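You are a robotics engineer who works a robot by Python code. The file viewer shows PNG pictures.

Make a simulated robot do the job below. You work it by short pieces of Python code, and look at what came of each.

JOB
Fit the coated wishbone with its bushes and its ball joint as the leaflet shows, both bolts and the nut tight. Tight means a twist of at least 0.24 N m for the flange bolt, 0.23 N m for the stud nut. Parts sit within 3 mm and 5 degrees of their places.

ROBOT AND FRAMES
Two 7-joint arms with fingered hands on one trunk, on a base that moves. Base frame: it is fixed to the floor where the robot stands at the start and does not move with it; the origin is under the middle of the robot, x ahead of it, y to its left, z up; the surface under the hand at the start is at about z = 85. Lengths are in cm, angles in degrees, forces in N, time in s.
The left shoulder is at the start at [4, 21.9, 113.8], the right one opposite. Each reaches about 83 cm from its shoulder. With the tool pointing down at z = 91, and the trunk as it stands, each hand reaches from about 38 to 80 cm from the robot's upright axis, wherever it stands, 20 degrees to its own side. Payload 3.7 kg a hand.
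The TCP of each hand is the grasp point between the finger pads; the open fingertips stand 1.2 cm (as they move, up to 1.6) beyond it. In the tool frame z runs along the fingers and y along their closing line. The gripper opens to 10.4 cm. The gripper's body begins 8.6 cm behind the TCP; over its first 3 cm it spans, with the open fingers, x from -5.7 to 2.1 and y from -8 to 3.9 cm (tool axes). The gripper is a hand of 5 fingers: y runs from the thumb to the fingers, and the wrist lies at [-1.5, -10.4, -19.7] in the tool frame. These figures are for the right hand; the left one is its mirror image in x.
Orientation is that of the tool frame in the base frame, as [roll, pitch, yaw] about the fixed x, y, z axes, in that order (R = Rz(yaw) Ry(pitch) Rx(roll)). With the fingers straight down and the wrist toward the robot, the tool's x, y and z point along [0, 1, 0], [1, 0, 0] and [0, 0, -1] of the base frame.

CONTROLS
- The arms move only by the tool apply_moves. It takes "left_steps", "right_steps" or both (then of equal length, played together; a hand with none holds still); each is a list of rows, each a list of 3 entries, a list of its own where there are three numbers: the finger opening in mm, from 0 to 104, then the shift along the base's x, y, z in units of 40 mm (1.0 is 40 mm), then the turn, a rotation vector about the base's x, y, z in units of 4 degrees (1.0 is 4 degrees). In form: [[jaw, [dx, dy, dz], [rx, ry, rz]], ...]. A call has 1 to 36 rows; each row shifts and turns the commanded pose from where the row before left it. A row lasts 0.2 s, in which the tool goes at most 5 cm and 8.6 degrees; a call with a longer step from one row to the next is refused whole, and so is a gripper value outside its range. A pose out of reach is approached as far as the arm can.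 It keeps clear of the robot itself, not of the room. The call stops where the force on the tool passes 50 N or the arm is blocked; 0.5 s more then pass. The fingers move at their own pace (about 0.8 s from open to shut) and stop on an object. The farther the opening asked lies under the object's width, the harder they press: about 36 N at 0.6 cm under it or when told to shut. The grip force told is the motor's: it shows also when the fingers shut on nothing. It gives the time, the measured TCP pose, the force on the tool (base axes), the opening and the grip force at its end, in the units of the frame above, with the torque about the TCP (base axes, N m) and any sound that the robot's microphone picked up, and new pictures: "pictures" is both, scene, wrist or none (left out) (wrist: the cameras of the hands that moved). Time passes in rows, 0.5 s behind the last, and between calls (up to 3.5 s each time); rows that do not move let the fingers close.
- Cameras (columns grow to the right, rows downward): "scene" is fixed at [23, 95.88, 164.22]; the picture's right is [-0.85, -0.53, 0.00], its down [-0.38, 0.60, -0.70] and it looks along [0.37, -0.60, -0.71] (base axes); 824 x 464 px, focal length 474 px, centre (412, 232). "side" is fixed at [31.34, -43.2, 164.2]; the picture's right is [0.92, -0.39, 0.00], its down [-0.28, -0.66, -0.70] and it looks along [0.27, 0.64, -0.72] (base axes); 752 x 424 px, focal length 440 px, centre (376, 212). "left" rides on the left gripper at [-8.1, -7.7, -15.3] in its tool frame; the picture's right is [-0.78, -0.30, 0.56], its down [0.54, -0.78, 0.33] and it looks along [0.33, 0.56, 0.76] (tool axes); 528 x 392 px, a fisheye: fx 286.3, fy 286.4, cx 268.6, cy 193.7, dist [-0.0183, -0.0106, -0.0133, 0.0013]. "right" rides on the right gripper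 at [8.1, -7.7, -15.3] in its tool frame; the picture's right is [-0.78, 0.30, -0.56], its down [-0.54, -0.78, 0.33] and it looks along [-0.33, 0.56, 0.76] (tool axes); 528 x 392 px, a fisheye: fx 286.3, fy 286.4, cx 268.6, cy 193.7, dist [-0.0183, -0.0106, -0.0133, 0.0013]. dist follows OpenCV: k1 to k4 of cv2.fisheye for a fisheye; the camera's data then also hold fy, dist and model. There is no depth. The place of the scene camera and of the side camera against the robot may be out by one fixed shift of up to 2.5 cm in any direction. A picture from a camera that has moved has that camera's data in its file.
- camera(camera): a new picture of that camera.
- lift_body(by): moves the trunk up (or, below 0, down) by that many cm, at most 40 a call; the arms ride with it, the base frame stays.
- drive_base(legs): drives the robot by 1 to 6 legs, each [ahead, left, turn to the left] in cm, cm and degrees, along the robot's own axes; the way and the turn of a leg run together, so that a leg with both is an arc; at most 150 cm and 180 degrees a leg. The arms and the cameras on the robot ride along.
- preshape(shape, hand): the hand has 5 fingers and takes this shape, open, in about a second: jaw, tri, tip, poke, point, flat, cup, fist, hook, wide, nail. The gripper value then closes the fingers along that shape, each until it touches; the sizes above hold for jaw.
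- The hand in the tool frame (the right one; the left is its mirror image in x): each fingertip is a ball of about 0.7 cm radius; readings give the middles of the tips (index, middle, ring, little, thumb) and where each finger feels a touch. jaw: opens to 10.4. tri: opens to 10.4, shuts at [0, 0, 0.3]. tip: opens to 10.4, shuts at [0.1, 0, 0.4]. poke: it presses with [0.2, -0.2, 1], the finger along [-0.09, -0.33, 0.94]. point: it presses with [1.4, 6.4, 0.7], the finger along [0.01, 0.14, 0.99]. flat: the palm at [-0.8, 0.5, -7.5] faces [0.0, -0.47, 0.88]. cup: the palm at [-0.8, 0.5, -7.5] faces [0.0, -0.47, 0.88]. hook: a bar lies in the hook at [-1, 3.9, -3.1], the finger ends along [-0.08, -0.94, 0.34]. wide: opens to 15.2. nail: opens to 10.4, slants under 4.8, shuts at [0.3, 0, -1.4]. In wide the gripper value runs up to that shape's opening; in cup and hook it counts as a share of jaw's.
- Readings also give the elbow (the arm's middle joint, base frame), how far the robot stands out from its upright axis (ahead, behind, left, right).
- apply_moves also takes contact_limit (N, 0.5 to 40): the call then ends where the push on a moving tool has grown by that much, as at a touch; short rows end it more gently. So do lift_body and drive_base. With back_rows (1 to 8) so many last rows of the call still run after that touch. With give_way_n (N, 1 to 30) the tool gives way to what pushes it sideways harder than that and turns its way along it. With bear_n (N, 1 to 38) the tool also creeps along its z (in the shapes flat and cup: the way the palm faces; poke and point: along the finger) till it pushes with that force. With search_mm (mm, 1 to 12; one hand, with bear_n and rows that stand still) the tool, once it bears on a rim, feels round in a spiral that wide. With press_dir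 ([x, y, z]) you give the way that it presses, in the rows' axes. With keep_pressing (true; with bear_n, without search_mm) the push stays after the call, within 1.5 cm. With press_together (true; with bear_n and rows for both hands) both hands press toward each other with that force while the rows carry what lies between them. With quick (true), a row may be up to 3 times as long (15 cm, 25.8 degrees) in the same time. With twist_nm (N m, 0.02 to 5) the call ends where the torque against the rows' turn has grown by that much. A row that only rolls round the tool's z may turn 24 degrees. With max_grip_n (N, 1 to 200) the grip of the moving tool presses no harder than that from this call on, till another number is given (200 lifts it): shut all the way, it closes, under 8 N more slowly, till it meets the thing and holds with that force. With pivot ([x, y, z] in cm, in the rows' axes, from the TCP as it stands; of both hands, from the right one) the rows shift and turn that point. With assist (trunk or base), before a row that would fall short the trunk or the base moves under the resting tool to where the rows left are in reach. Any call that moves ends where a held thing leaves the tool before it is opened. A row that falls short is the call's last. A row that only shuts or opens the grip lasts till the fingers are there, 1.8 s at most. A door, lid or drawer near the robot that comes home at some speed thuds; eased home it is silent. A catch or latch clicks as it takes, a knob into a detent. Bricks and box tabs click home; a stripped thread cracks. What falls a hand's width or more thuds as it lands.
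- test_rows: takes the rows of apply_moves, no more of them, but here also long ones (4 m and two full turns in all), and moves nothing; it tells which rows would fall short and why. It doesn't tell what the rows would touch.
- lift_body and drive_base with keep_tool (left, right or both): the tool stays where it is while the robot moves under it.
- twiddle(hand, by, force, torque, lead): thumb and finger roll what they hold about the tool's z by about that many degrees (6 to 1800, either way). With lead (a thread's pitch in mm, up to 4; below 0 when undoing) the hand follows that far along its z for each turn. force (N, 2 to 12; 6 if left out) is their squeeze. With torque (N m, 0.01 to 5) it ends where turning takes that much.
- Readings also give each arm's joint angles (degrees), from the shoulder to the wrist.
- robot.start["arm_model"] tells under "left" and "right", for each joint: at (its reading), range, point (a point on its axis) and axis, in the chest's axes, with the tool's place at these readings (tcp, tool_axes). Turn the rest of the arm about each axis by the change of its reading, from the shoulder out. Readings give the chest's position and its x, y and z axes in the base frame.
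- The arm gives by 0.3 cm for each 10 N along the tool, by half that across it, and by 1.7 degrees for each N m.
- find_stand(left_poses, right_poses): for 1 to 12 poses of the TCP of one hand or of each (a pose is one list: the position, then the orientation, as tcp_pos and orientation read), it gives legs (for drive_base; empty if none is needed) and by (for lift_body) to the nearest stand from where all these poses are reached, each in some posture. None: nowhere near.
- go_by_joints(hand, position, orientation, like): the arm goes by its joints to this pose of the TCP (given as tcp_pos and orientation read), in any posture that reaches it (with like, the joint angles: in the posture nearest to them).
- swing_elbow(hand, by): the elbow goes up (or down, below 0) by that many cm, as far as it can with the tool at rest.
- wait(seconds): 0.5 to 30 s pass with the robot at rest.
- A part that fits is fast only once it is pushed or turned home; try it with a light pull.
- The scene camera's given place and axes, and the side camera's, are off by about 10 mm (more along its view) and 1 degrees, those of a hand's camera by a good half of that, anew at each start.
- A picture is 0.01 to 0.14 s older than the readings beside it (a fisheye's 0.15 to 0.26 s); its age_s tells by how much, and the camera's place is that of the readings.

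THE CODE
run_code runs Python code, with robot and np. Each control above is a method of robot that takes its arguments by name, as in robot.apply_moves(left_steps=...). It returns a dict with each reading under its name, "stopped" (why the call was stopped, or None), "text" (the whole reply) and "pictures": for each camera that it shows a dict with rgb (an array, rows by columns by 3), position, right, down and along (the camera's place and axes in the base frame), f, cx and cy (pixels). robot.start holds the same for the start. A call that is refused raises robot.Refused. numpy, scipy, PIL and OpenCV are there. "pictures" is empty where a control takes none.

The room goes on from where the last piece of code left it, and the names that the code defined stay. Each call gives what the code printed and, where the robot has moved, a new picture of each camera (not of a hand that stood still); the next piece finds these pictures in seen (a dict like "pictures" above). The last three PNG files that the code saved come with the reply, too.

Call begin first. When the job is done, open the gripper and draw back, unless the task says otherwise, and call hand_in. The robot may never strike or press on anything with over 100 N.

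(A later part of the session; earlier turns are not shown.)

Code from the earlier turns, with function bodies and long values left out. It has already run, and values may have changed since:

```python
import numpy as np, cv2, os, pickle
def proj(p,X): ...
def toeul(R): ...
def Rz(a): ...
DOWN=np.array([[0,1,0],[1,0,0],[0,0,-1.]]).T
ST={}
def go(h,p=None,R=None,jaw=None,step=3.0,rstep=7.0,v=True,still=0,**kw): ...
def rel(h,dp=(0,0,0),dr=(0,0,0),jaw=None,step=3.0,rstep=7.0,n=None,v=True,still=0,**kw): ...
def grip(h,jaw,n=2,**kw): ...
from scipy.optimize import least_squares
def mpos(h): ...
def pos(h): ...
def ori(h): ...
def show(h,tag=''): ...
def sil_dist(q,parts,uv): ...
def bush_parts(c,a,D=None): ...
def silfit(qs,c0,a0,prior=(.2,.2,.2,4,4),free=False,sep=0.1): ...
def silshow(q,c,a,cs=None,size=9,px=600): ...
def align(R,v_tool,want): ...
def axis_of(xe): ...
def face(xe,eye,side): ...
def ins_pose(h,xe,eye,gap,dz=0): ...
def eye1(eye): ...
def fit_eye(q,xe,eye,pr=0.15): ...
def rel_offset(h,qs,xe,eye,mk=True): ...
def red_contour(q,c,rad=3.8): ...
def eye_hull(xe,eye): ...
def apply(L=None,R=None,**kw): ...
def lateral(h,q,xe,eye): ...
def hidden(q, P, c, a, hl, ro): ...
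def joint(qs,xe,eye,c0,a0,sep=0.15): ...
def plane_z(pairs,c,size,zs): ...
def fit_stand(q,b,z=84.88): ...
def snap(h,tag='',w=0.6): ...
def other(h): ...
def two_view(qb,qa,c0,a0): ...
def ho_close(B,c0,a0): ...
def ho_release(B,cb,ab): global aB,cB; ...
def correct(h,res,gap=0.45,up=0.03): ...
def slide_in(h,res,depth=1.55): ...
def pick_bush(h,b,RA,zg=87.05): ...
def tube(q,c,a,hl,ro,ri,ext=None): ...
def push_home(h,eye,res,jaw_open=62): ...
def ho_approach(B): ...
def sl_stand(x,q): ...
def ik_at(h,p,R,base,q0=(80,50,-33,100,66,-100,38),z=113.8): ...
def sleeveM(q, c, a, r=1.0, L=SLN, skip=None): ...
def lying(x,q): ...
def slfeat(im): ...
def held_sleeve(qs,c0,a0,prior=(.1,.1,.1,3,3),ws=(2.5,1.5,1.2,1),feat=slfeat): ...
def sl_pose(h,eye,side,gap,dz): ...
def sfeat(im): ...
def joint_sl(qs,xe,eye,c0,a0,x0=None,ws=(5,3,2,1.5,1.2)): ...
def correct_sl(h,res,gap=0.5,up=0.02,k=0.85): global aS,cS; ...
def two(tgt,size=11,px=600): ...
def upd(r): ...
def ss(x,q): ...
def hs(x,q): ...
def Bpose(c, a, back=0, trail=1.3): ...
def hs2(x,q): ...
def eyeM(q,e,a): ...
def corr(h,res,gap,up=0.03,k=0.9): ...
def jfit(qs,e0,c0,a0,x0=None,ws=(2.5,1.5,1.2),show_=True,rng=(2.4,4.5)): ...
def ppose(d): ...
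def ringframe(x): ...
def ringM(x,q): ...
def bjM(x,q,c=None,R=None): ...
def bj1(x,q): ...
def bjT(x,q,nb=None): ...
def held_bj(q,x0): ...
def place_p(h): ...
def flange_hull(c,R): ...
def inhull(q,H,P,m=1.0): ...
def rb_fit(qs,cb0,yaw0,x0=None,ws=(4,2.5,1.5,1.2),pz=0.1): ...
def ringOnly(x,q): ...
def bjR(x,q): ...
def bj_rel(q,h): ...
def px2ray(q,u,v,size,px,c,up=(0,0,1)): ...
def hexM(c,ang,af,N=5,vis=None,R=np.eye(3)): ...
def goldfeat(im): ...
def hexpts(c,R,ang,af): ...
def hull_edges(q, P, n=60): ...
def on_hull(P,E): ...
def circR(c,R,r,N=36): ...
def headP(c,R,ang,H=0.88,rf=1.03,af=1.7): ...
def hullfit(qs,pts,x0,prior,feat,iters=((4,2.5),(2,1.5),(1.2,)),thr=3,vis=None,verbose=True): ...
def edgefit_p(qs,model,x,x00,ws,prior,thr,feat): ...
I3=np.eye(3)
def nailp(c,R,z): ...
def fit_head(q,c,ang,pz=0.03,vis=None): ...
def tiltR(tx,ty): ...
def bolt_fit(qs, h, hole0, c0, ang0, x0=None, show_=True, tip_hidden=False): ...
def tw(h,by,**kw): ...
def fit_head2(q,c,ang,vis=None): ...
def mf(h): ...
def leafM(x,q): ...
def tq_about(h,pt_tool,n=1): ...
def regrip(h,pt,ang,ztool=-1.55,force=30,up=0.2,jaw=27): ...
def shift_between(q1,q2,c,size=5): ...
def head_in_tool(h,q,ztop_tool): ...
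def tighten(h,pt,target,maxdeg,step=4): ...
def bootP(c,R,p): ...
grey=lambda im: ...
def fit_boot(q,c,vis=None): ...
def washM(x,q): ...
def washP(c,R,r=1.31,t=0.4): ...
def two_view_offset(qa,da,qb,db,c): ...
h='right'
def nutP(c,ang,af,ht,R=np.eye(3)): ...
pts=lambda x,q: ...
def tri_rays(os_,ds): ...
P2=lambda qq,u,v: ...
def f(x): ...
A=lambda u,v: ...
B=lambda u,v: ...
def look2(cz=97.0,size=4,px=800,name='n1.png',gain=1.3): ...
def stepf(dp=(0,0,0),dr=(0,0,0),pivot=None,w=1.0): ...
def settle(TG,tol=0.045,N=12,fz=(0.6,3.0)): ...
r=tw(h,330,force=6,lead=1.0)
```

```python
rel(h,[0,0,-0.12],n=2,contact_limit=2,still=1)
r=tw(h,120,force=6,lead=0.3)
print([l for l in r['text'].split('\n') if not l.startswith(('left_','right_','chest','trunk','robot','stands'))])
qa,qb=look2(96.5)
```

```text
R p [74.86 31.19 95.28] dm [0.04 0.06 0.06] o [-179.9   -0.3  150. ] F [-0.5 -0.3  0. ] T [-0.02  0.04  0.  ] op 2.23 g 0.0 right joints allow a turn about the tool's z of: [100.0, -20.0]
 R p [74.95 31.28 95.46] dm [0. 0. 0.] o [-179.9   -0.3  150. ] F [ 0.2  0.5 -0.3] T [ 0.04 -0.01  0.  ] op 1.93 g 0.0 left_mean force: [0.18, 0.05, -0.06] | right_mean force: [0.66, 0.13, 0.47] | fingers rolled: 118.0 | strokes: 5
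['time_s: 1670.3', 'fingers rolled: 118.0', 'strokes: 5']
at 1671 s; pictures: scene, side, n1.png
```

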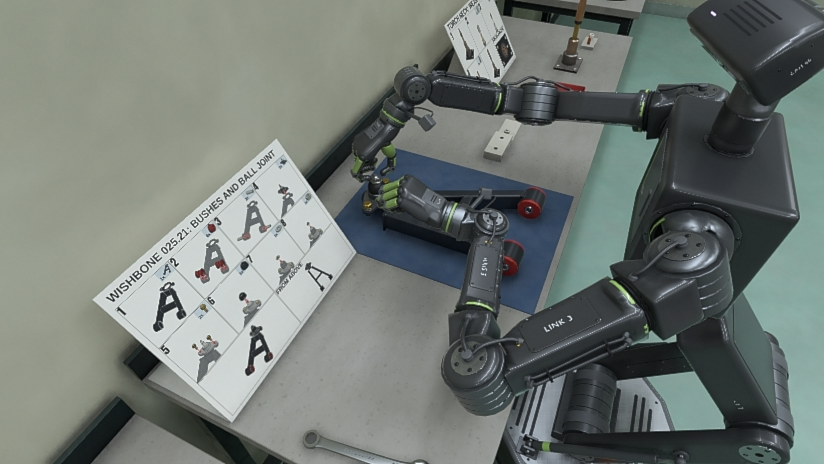

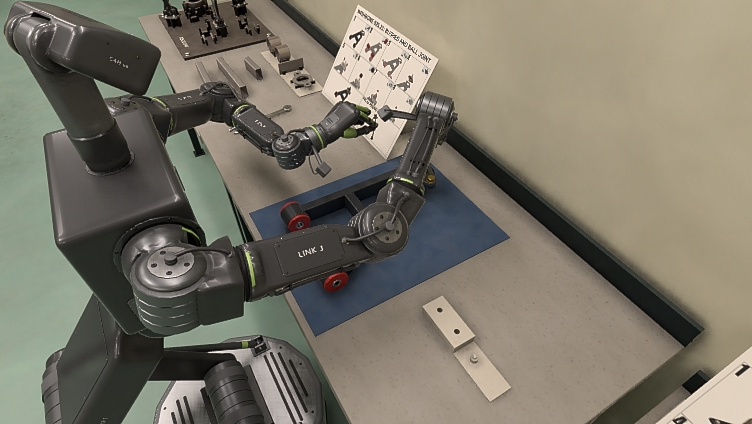

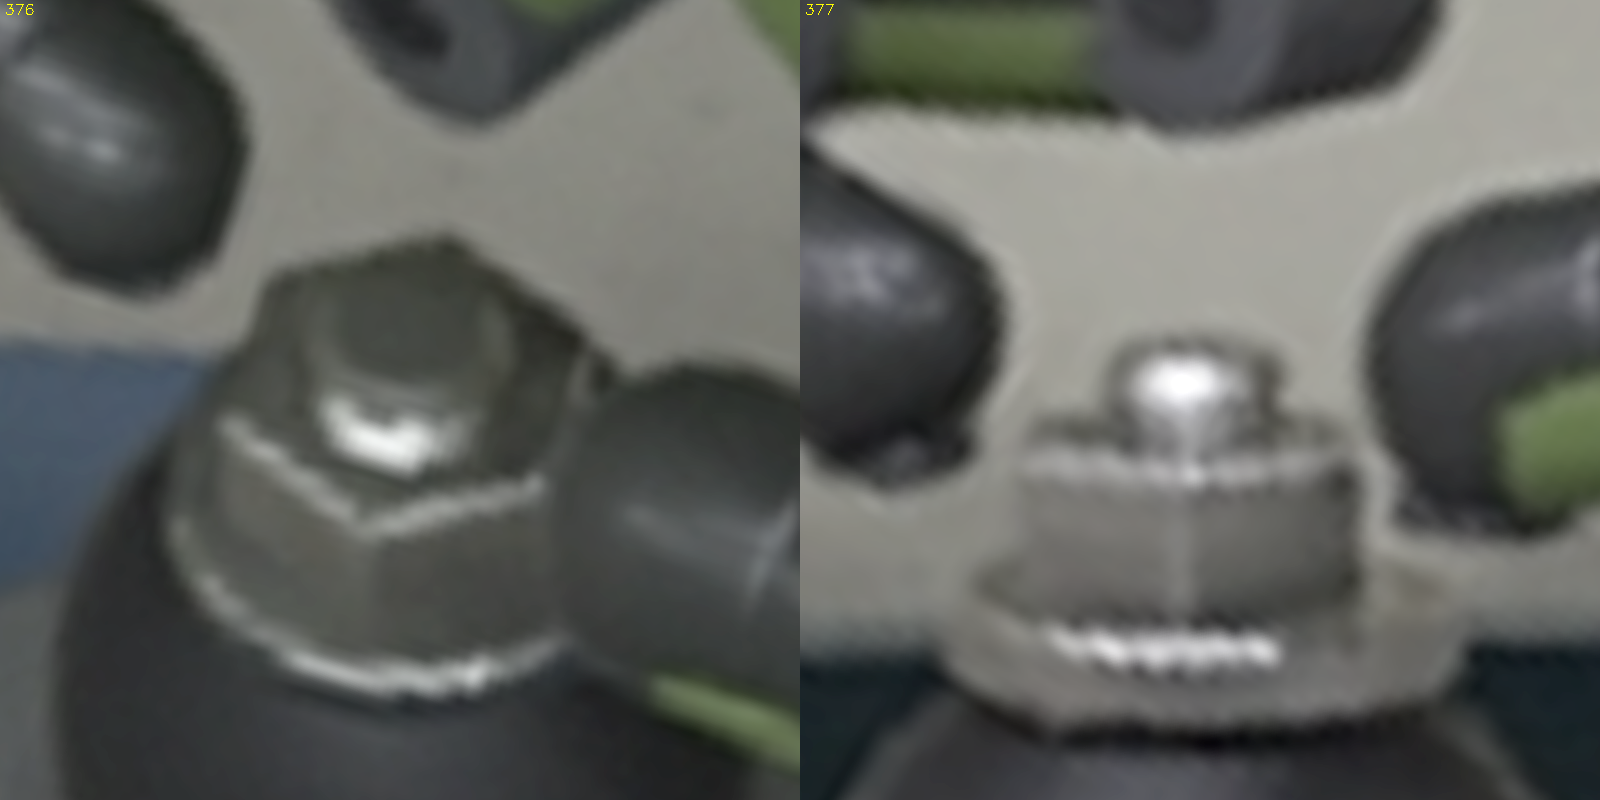

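```python
AX=np.array([74.665,31.2]); PT=np.array([0.2,-0.08,-1.1])
def over(yaw,z,jaw=27,**kw):
    R=Rz(yaw)@DOWN; p=np.r_[AX,0]-R@[PT[0],PT[1],0]; p[2]=z; return go(h,p,R,jaw=jaw,step=0.3,rstep=5,**kw)
grip(h,28,n=2,v=False)
over(60,95.6,28,v=False); over(33,95.6,28,v=False)
over(33,95.0,23,contact_limit=2.2,still=1)
qa,qb=look2(96.3); print(mpos(h),ST['right_fingertips']); show(h)
```

```text
R p [74.88 31.07 95.01] dm [ 0.12 -0.    0.04] o [180.    0.1 123. ] F [ 0.4 -0.2 -0.3] T [ 0.02 -0.02  0.01] op 2.3 g 0.1 right joints allow a turn about the tool's z of: [70.0, -50.0]
[74.99 31.07 95.05] [[0.14, 1.94, -1.35], [-0.95, -0.4, -4.71], [-2.44, -0.72, -5.42], [-3.66, -0.84, -6.16], [0.17, -1.97, -1.45]]
 R p [74.88 31.07 95.01] dm [ 0.11 -0.    0.04] o [180.    0.1 123. ] F [-0.1 -0.6 -0.9] T [0.01 0.02 0.01] op 2.3 g 0.2 left_mean force: [0.01, -0.09, -0.32] | right_mean force: [-0.27, -0.18, -0.2]
at 1676 s; pictures: scene, right, side, n1.png
```

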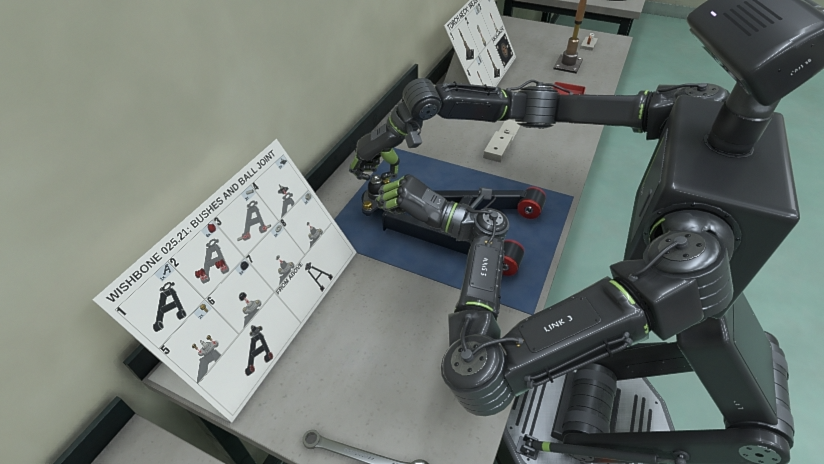

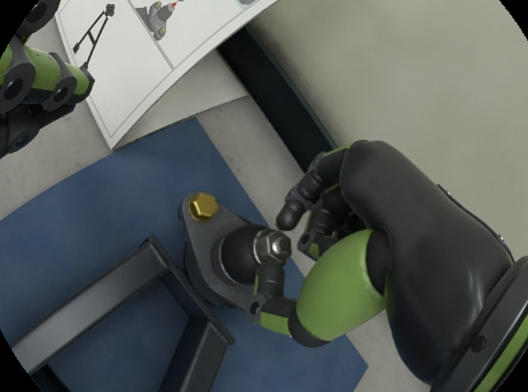

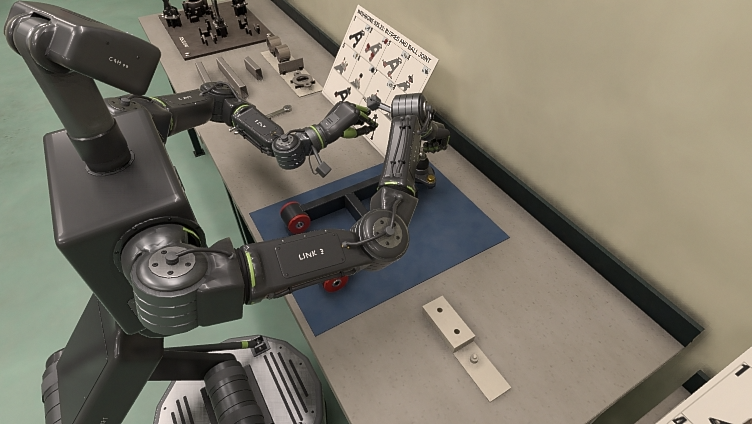

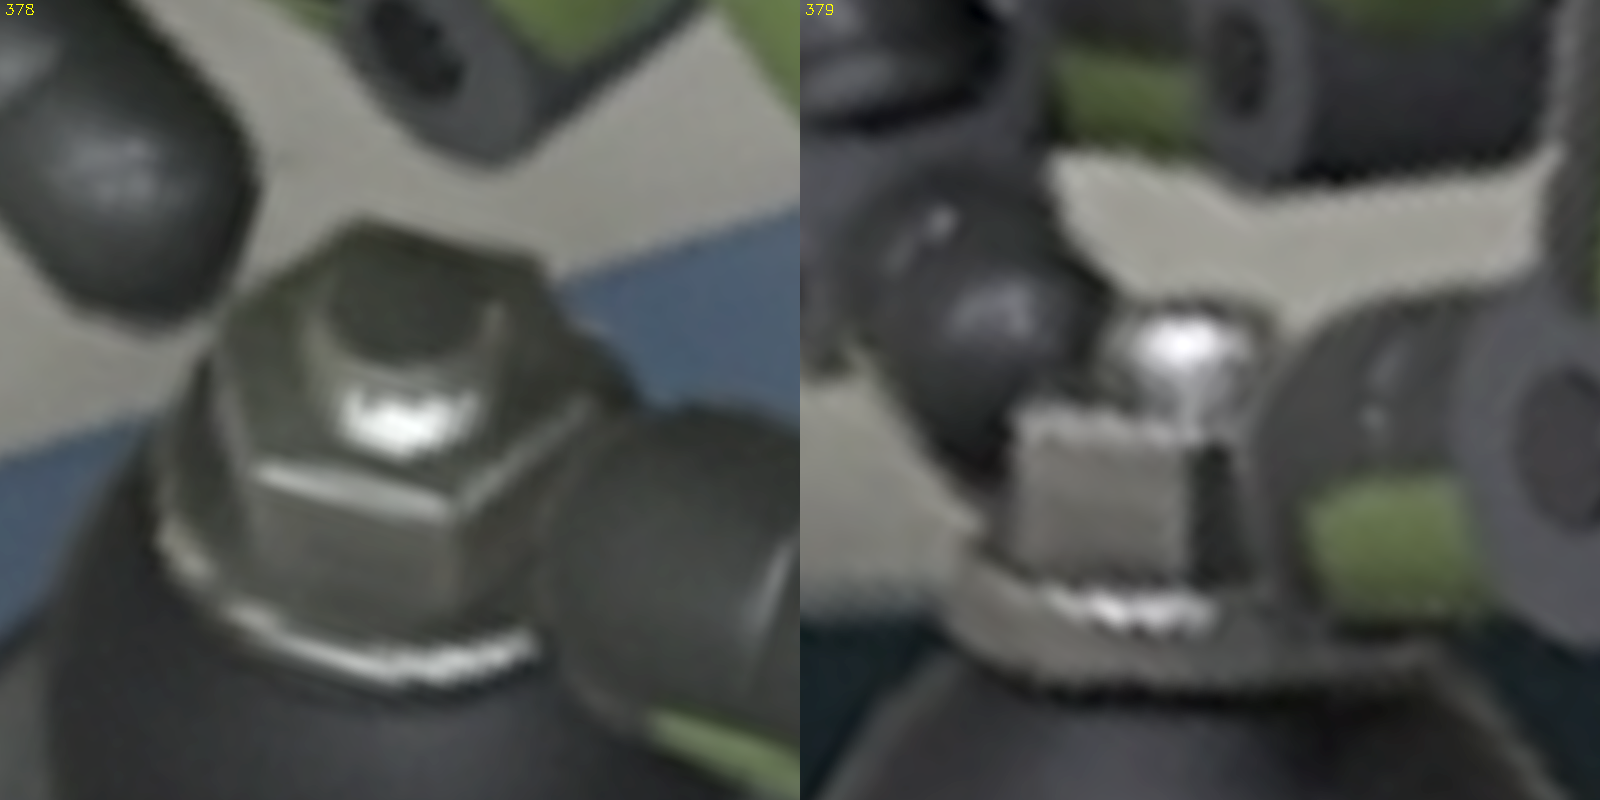

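```python
def nut_from_corners(q,L,cz,ztop=96.5):
    cc_=np.array([74.6,31.2,cz]); U0=[np.array(px2ray(q,u,v,4,800,cc_)) for u,v in L]
    def f(x):
        U=proj(q,hexpts(np.r_[x[:2],ztop],I3,x[2],1.7*x[3])); return np.concatenate([(U-u)[np.argmin(np.linalg.norm(U-u,axis=1))] for u in U0]+[[10*(x[3]-1)]])
    b=min((least_squares(f,[74.6,31.2,a,1]) for a in (0,20,40)),key=lambda s:s.cost)
    x=b.x; t=ori(h).T@(np.r_[x[:2],ztop]-mpos(h)); print('nut',x.round(2),'tool',t,'rms',np.sqrt(np.mean(b.fun**2)).round(2)); return x,t
x,t=nut_from_corners(qa,[(360,215),(545,258),(452,518),(252,470),(208,332),(595,395)],96.3)
```

```text
nut [74.68 31.17 29.73  1.01] tool [ 0.25 -0.21 -1.45] rms 0.43
at 1676 s; pictures: none, as the robot has not moved
```

```python
rel(h,[-0.05,-0.02,0.04],n=2,v=False); print(mpos(h))
grip(h,0,n=3,max_grip_n=7); print(ST['right_fingertips'],mf(h))
F=np.array(mf(h))
if np.linalg.norm(F[:2])<3:
    grip(h,0,n=3,max_grip_n=20); grip(h,0,n=3,max_grip_n=36); print(ST['right_fingertips'],mf(h))
qa,qb=look2(96.3)
pt=ori(h).T@(np.r_[x[:2],96.1]-mpos(h)); print(pt, tq_about(h,pt,4))
```

```text
[74.74 30.96 95.14]
 R p [74.81 31.04 95.07] dm [ 0.02  0.01 -0.01] o [180.    0.1 123. ] F [2.6 1.1 0.3] T [-0.03  0.05  0.  ] op 1.24 g 6.9 left_mean force: [0.05, 0.2, 0.13] | right_mean force: [1.3, 0.78, 0.42] | right_touch: [[0.02, 0.74, -1.01], -, -, -, [0.02, -0.95, -1.21]] | right joints allow a turn about the tool's z of: [70.0, -50.0]
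[[0.29, 1.37, -1.36], [-0.93, -0.34, -5.6], [-2.54, -0.66, -6.33], [-3.68, -0.62, -6.97], [0.2, -1.47, -1.64]] [1.3  0.78 0.42]
 R p [74.81 31.04 95.07] dm [ 0.17 -0.09  0.02] o [180.    0.1 123. ] F [3.7 0.4 1.5] T [-0.01  0.02 -0.15] op 1.11 g 19.7 left_mean force: [0.01, 0.19, 0.14] | right_mean force: [2.97, 1.17, 0.47] | right_touch: [[0.46, 0.8, -0.9], -, -, -, [0.08, -0.92, -1.1]] | right joints allow a turn about the tool's z of: [70.0, -50.0]
 R p [74.81 31.04 95.07] dm [0.1  0.02 0.02] o [180.    0.1 123. ] F [1.6 1.7 0.9] T [0.02 0.03 0.03] op 0.97 g 35.4 left_mean force: [-0.09, -0.14, -0.17] | right_mean force: [2.9, 1.12, 0.98] | right_touch: [[0.03, 0.75, -0.75], -, -, -, [-0.1, -0.96, -0.86]] | right joints allow a turn about the tool's z of: [70.0, -50.0]
[[0.23, 1.34, -1.21], [-0.94, -0.24, -5.77], [-2.46, -0.53, -6.45], [-3.72, -0.58, -6.97], [0.2, -1.43, -1.49]] [2.9  1.12 0.98]
[ 0.21 -0.14 -1.01] 0.034241858980305476
at 1682 s; pictures: scene, right, side, n1.png
```

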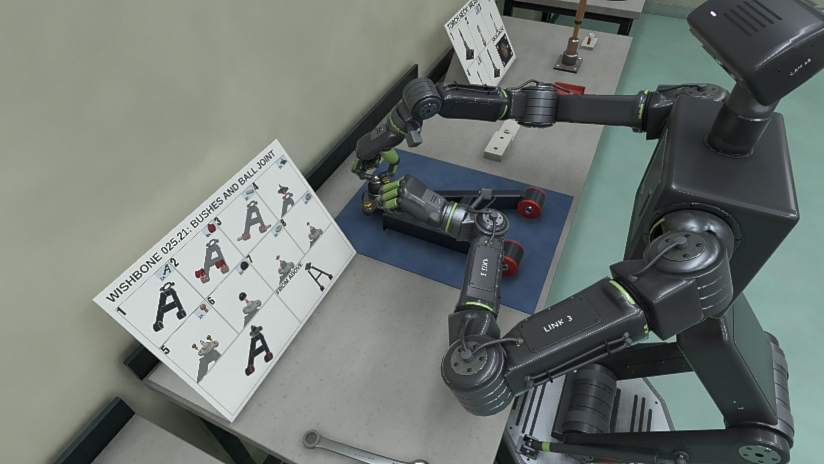

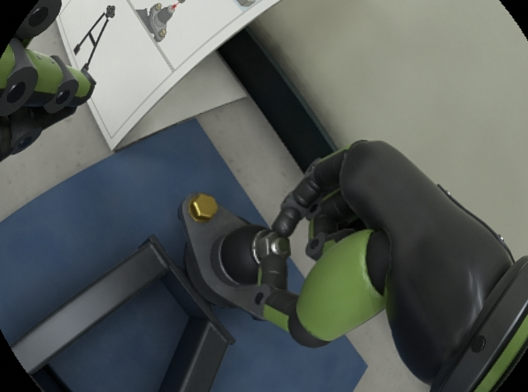

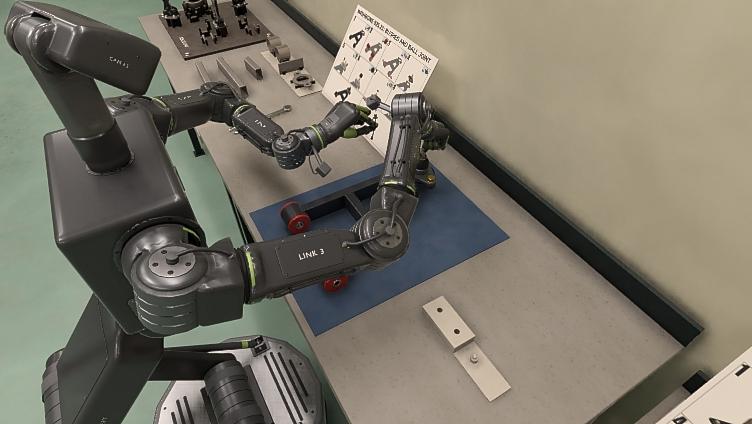

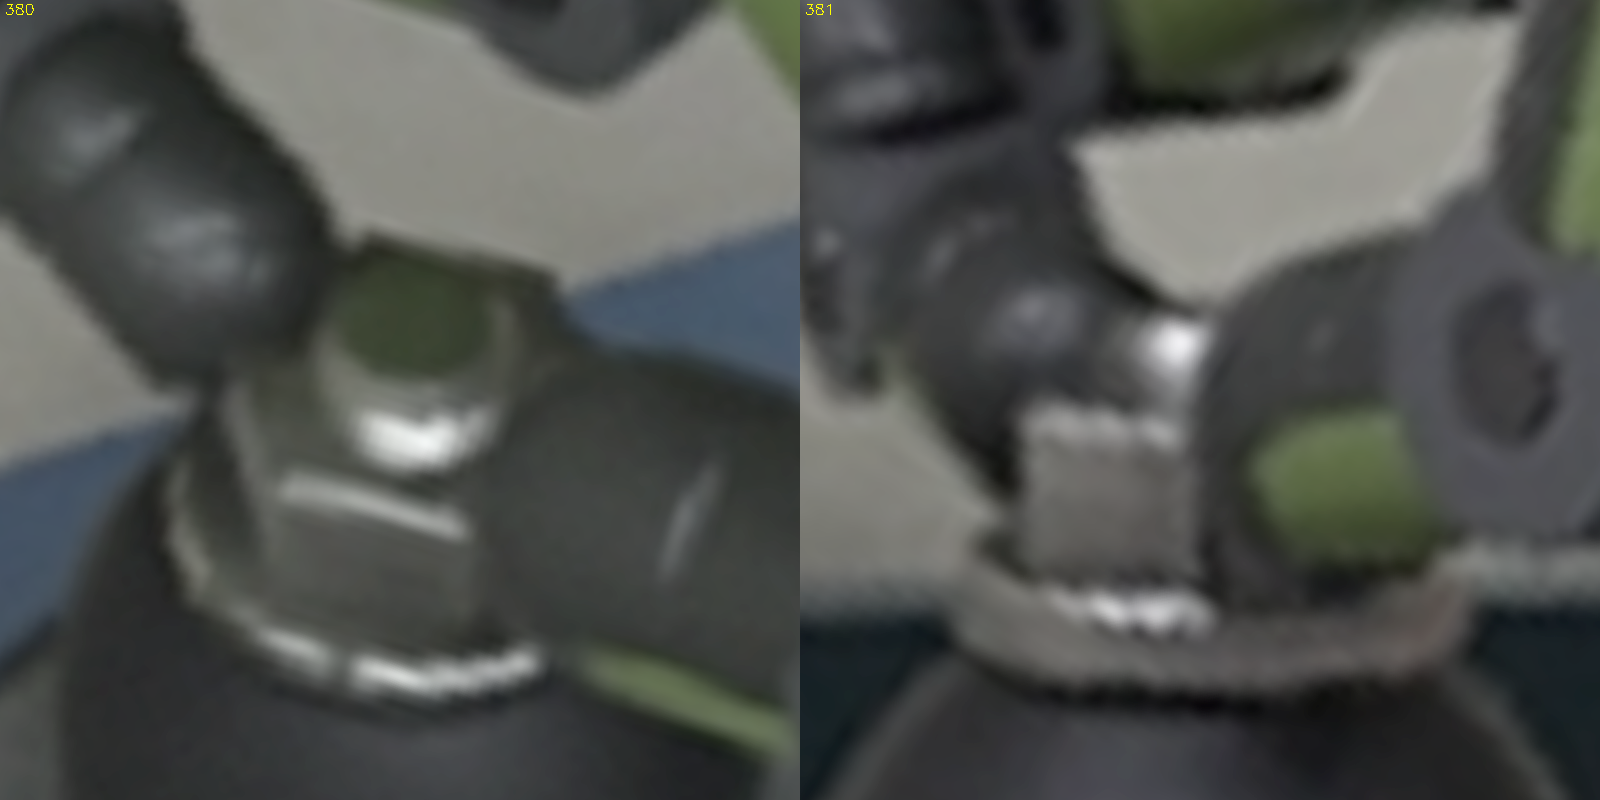

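```python
F=stepf([0.08,0.03,0.0])
pt=np.array([0.2,-0.1,-1.0])
tot=tighten(h,pt,0.31,56,step=4); print(tot,toeul(ori(h)))
qa,qb=look2(96.3)
```

```text
p [74.9  31.07 95.07] m [74.92 31.07 95.09] yaw 33.0 F [-1.18  0.41  2.61] op 0.96 touch [[-0.08, 0.79, -0.79], None, None, None, [-0.1, -0.93, -0.83]] []
4 Tz 0.054 F [-0.9  2.5  2.9] op 0.95 g 35.9 ['right_touch: [[-0.12, 0.77, -0.73], -, -, -, [-0.3, -0.86, -0.93]]']
8 Tz 0.091 F [-2.2  2.5  2.9] op 0.94 g 35.7 ['right_touch: [[-0.11, 0.86, -0.64], -, -, -, [-0.34, -0.89, -0.95]]']
12 Tz 0.196 F [0.7 3.2 3.6] op 0.95 g 36.3 ['right_touch: [[-0.1, 0.88, -0.7], -, -, -, [-0.11, -0.81, -0.99]]']
16 Tz 0.207 F [1.3 3.2 2.7] op 0.95 g 35.8 ['right_touch: [[-0.04, 0.8, -0.68], -, -, -, [-0.01, -0.88, -1.01]]']
20 Tz 0.181 F [3.4 3.3 3.9] op 0.94 g 35.9 ['right_touch: [[-0.16, 0.8, -0.68], -, -, -, [-0.08, -0.88, -0.92]]']
24 Tz 0.175 F [1.9 1.4 3.6] op 0.94 g 36.4 ['right_touch: [[-0.13, 0.84, -0.81], -, -, -, [-0.01, -0.95, -0.81]]']
28 Tz 0.177 F [2.2 2.3 2.7] op 0.94 g 36.4 ['right_touch: [[-0.12, 0.91, -0.71], -, -, -, [-0.01, -0.97, -0.94]]']
32 Tz 0.264 F [2.2 2.3 2.8] op 0.94 g 35.8 ['right_touch: [[-0.07, 0.85, -0.67], -, -, -, [-0.09, -0.92, -0.96]]']
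36 Tz 0.326 F [2.2 1.8 1.5] op 0.95 g 35.8 ['right_touch: [[-0.1, 0.79, -0.71], -, -, -, [0.08, -0.95, -0.98]]']
36 [179.95   0.12  87.03]
at 1692 s; pictures: scene, right, side, n1.png
```

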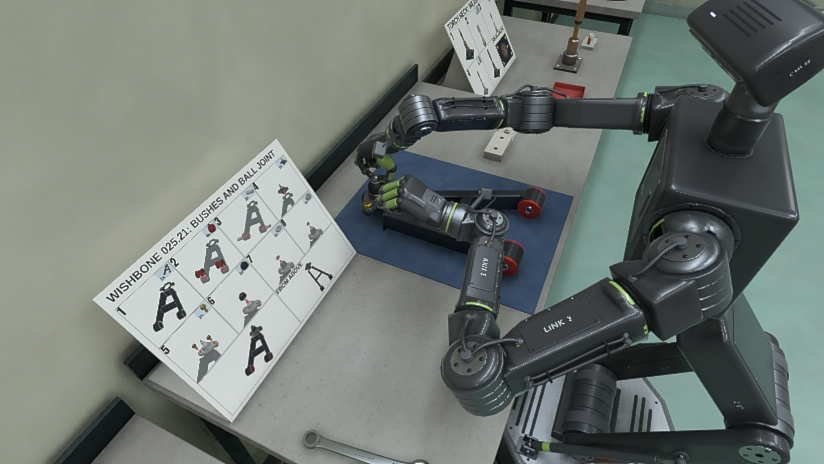

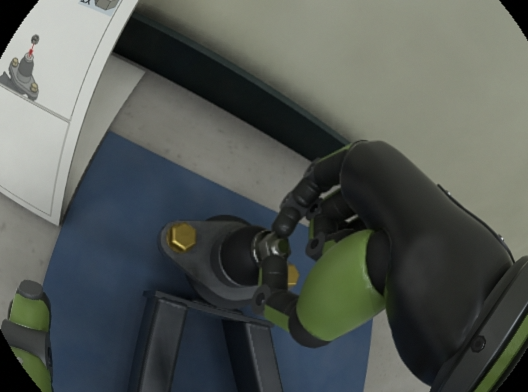

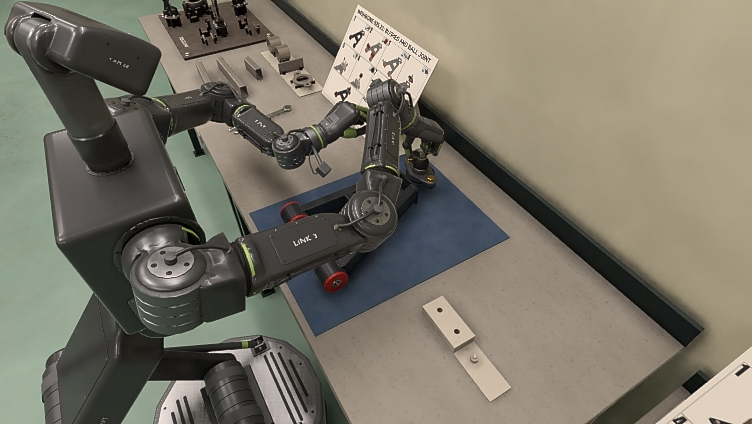

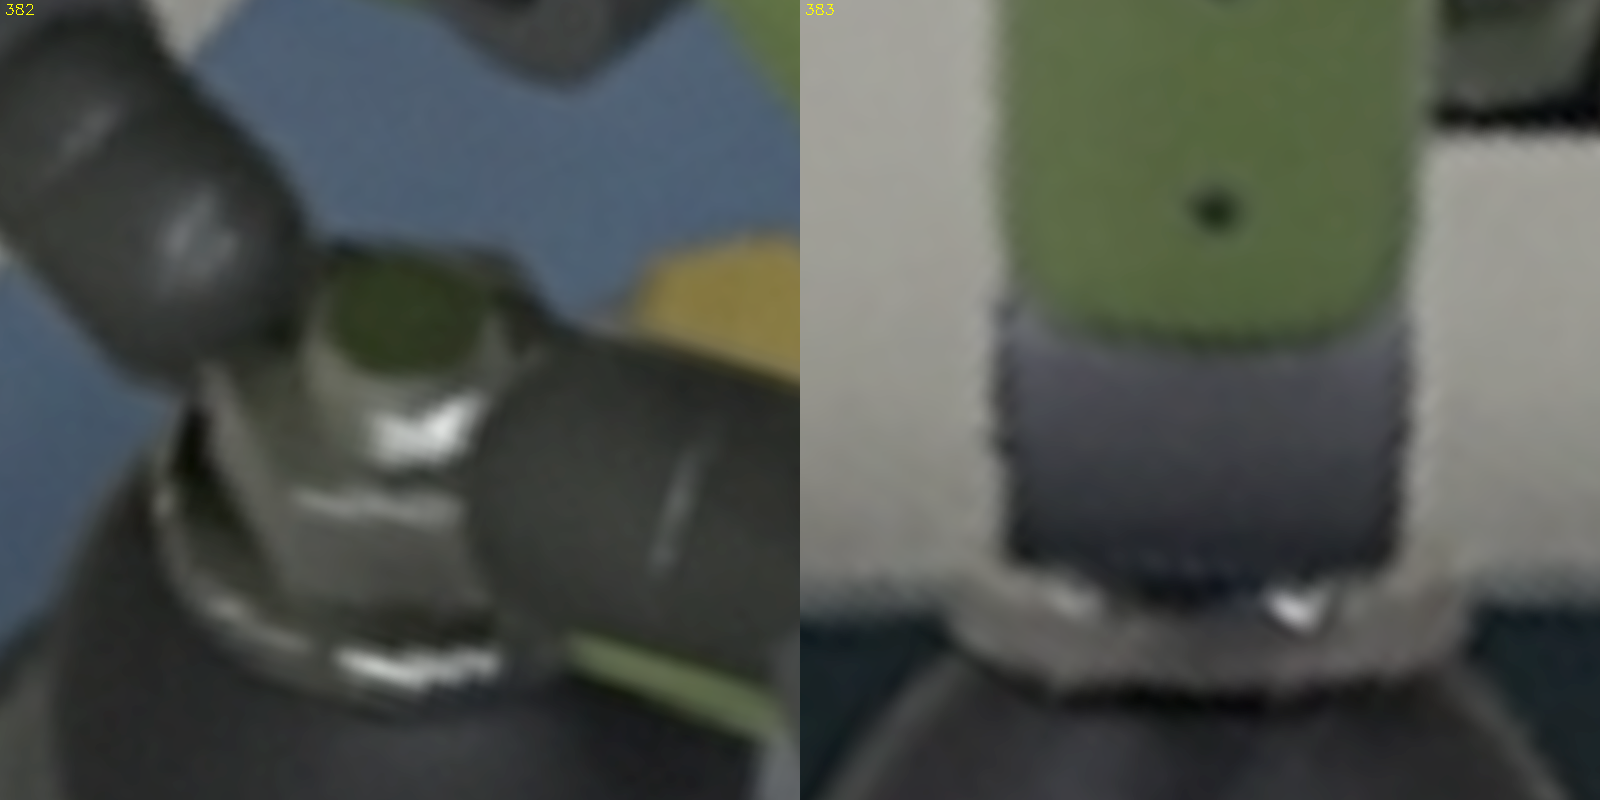

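```python
print('held',tq_about(h,pt,8), mf(h))
rel(h,[0,0,0],[0,0,6],n=3,pivot=list(map(float,ori(h)@pt)),v=False); print('unloaded',tq_about(h,pt,3))
grip(h,24,n=3)
qa,qb=look2(96.3); print(tq_about(h,pt,4),mpos(h))
```

```text
held 0.31495362742274013 [1.6  1.7  0.72]
unloaded 0.22761667937532679
 R p [74.82 30.96 95.08] dm [ 0.02 -0.13 -0.1 ] o [180.    0.1  93.1] F [-0.4  0.7  0. ] T [ 0.03  0.01 -0.03] op 2.41 g 0.1 left_mean force: [-0.28, 0.0, -0.06] | right_mean force: [-0.1, 0.02, 1.04] | right joints allow a turn about the tool's z of: [40.0, -80.0]
-0.01790586733169687 [74.84 30.83 94.99]
at 1702 s; pictures: scene, right, side, n1.png
```

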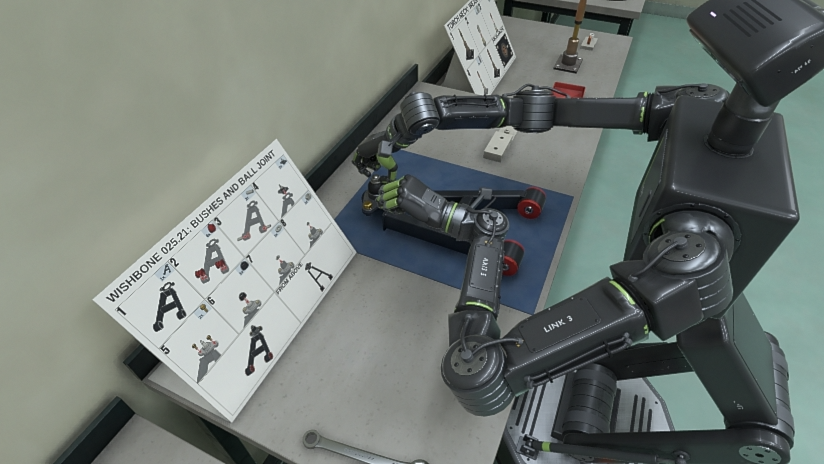

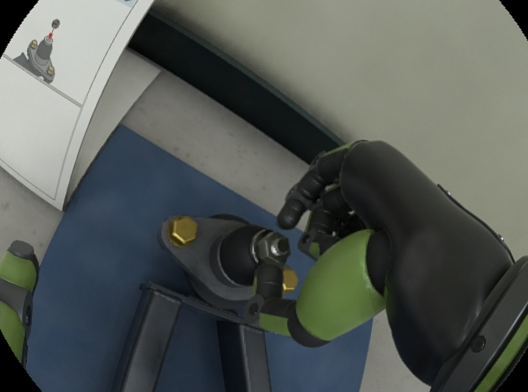

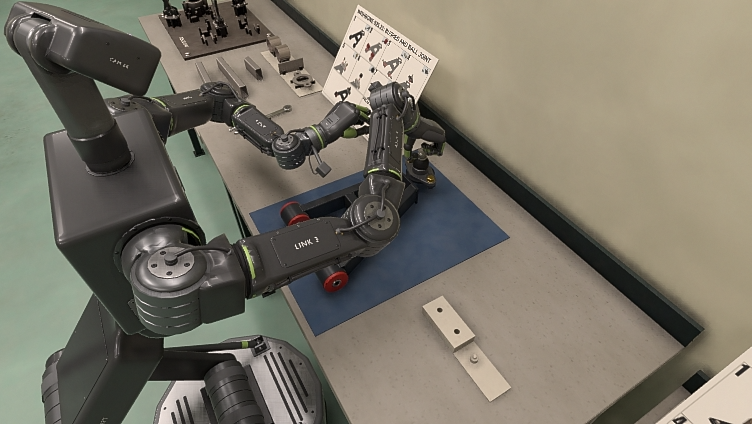

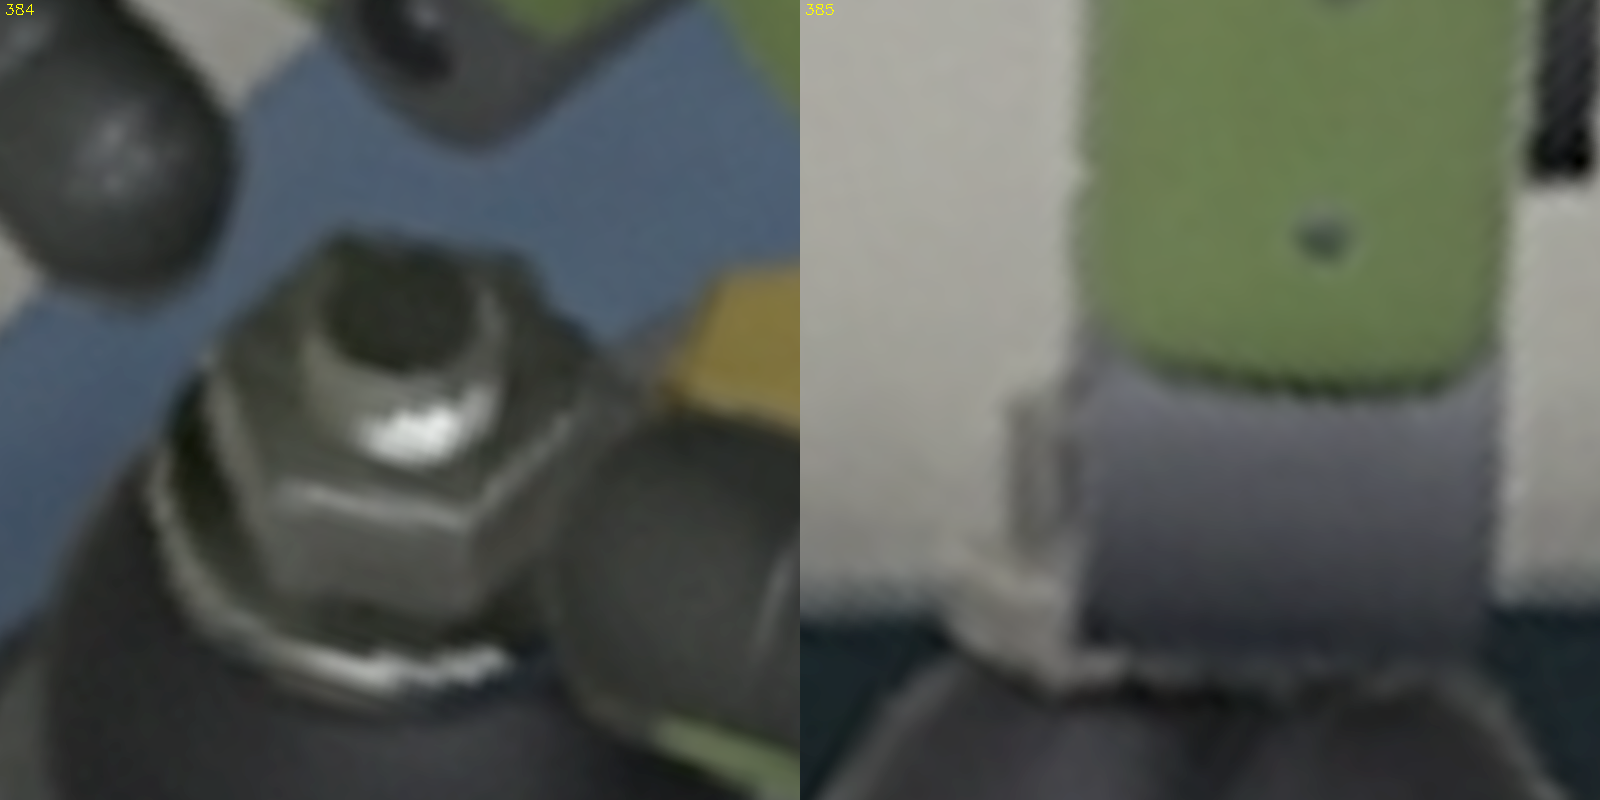

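```python
x,t=nut_from_corners(qa,[(335,230),(525,250),(600,385),(468,525),(275,495),(205,362)],96.3)
fl=x[2]%60; fl=fl if fl<30 else fl-60; print('flats',fl)
grip(h,28,n=2,v=False)
over(3,95.6,28,v=False); over(fl+63,95.6,28,v=False)
over(fl+63,95.2,23,contact_limit=2.2,still=1)
qa,qb=look2(96.3); print(mpos(h),ST['right_fingertips']); show(h)
```

```text
nut [74.61 31.18 66.87  1.  ] tool [ 0.36 -0.21 -1.51] rms 0.47
flats 6.873334696276473
 R p [74.88 31.22 95.22] dm [-0.02  0.04  0.1 ] o [180.    0.  159.8] F [-0.1 -0.2  0.1] T [0.01 0.03 0.01] op 2.25 g 0.1 right joints allow a turn about the tool's z of: [110.0, -10.0]
[74.86 31.25 95.33] [[0.24, 1.94, -1.32], [-0.84, -0.42, -4.64], [-2.53, -0.69, -5.46], [-3.58, -0.79, -6.16], [0.22, -1.85, -1.59]]
 R p [74.88 31.22 95.22] dm [-0.02  0.03  0.11] o [180.    0.  159.8] F [0.3 0.2 0.5] T [ 0.02  0.01 -0.02] op 2.23 g 0.0 left_mean force: [0.05, 0.28, -0.13] | right_mean force: [0.11, 0.02, 0.06]
at 1708 s; pictures: scene, right, side, n1.png
```

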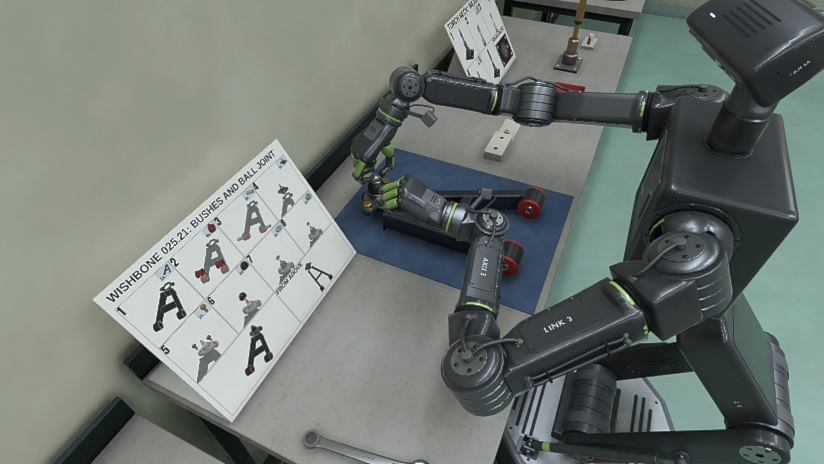

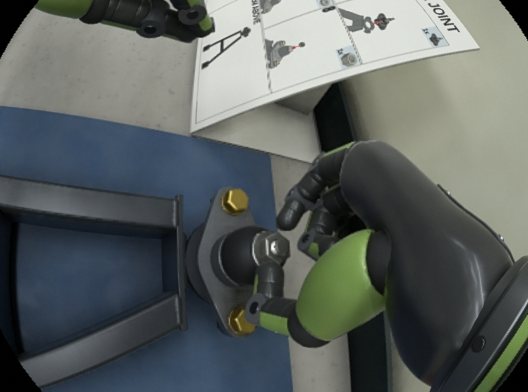

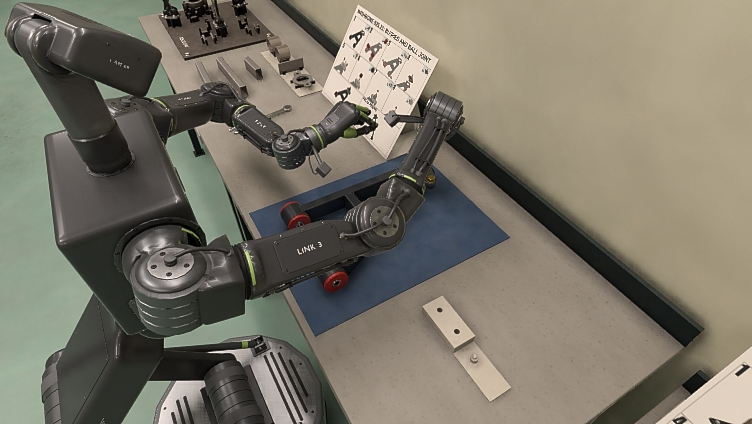

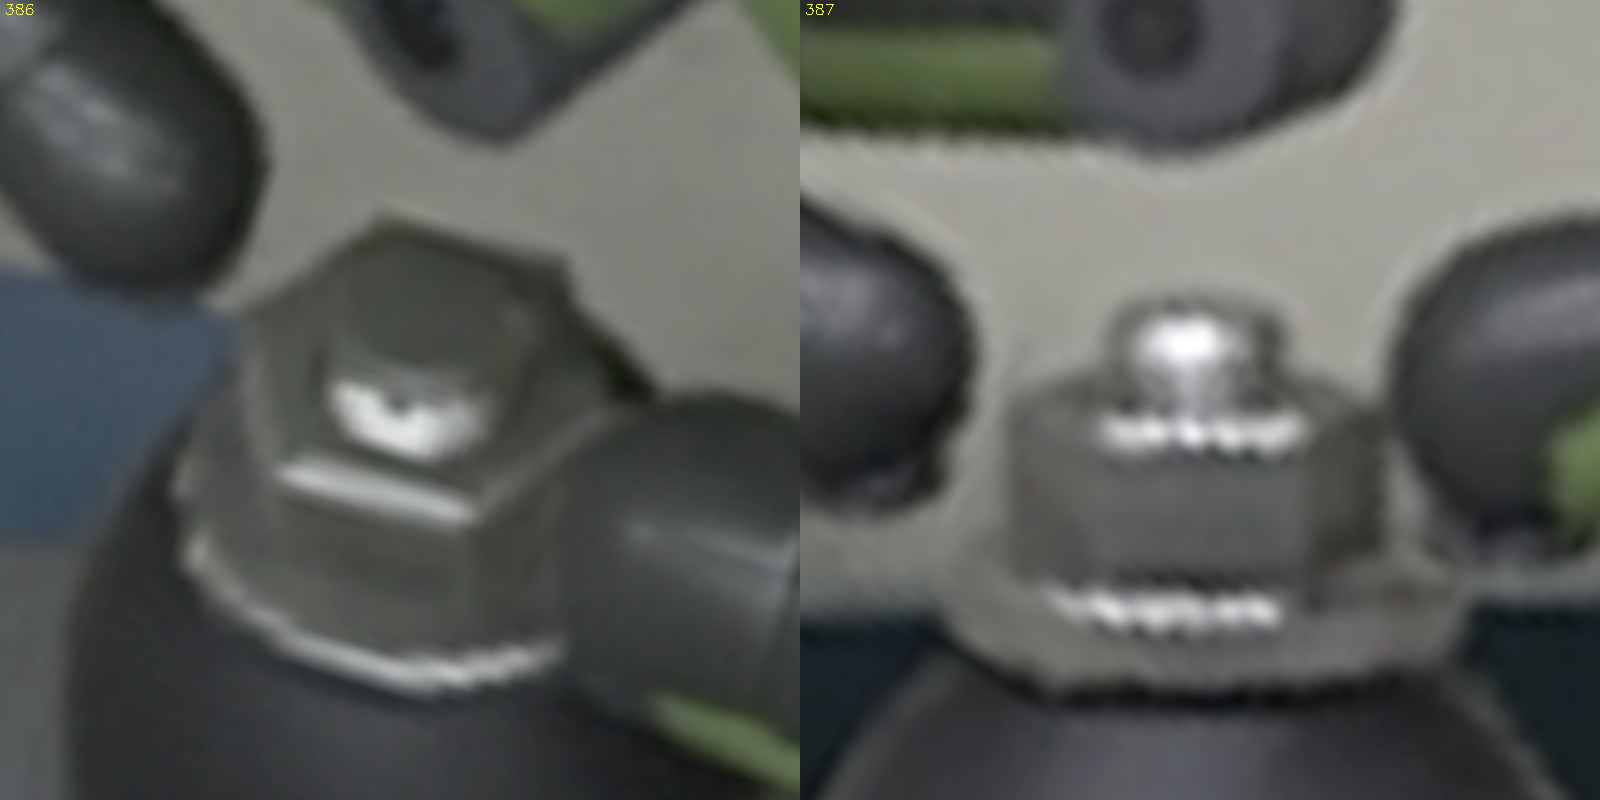

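```python
x,t=nut_from_corners(qa,[(383,213),(568,258),(476,520),(277,470),(238,325)],96.3)
d=ori(h)@[t[0]-0.2,t[1]+0.1,0]+(mpos(h)-pos(h)); print(d)
rel(h,[d[0],d[1],0.12],n=2,v=False); print(mpos(h))
grip(h,0,n=3,max_grip_n=7); F=np.array(mf(h))
if np.linalg.norm(F[:2])>1.2: F=stepf(np.r_[0.03*F[:2],0])
grip(h,0,n=3,max_grip_n=20,v=False); grip(h,0,n=3,max_grip_n=36); print(ST['right_fingertips'],mf(h))
qa,qb=look2(96.3)
```

```text
nut [74.72 31.11  5.78  1.01] tool [ 0.08 -0.18 -1.17] rms 0.21
[ 0.07 -0.08  0.11]
[74.99 31.22 95.37]
 R p [74.95 31.15 95.34] dm [-0.04  0.08  0.09] o [180.    0.  159.8] F [ 0.8 -0.1  2.4] T [ 0.01 -0.01 -0.01] op 1.21 g 7.3 left_mean force: [-0.08, 0.06, 0.32] | right_mean force: [0.5, 0.38, 0.86] | right_touch: [[0.17, 0.73, -0.98], -, -, -, [-0.11, -0.92, -0.85]] | right joints allow a turn about the tool's z of: [110.0, -10.0]
 R p [74.95 31.15 95.34] dm [0.07 0.11 0.31] o [180.    0.  159.8] F [ 1.6 -0.6  2.5] T [-0.01 -0.03 -0.02] op 0.94 g 35.6 left_mean force: [0.03, 0.13, -0.12] | right_mean force: [1.45, 0.15, 2.92] | right_touch: [[0.03, 0.83, -0.75], -, -, -, [-0.1, -0.91, -0.66]] | right joints allow a turn about the tool's z of: [110.0, -10.0]
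[[0.37, 1.3, -1.28], [-0.92, -0.25, -5.94], [-2.51, -0.45, -6.43], [-3.58, -0.65, -7.0], [0.28, -1.48, -1.48]] [1.45 0.15 2.92]
at 1712 s; pictures: scene, right, side, n1.png
```

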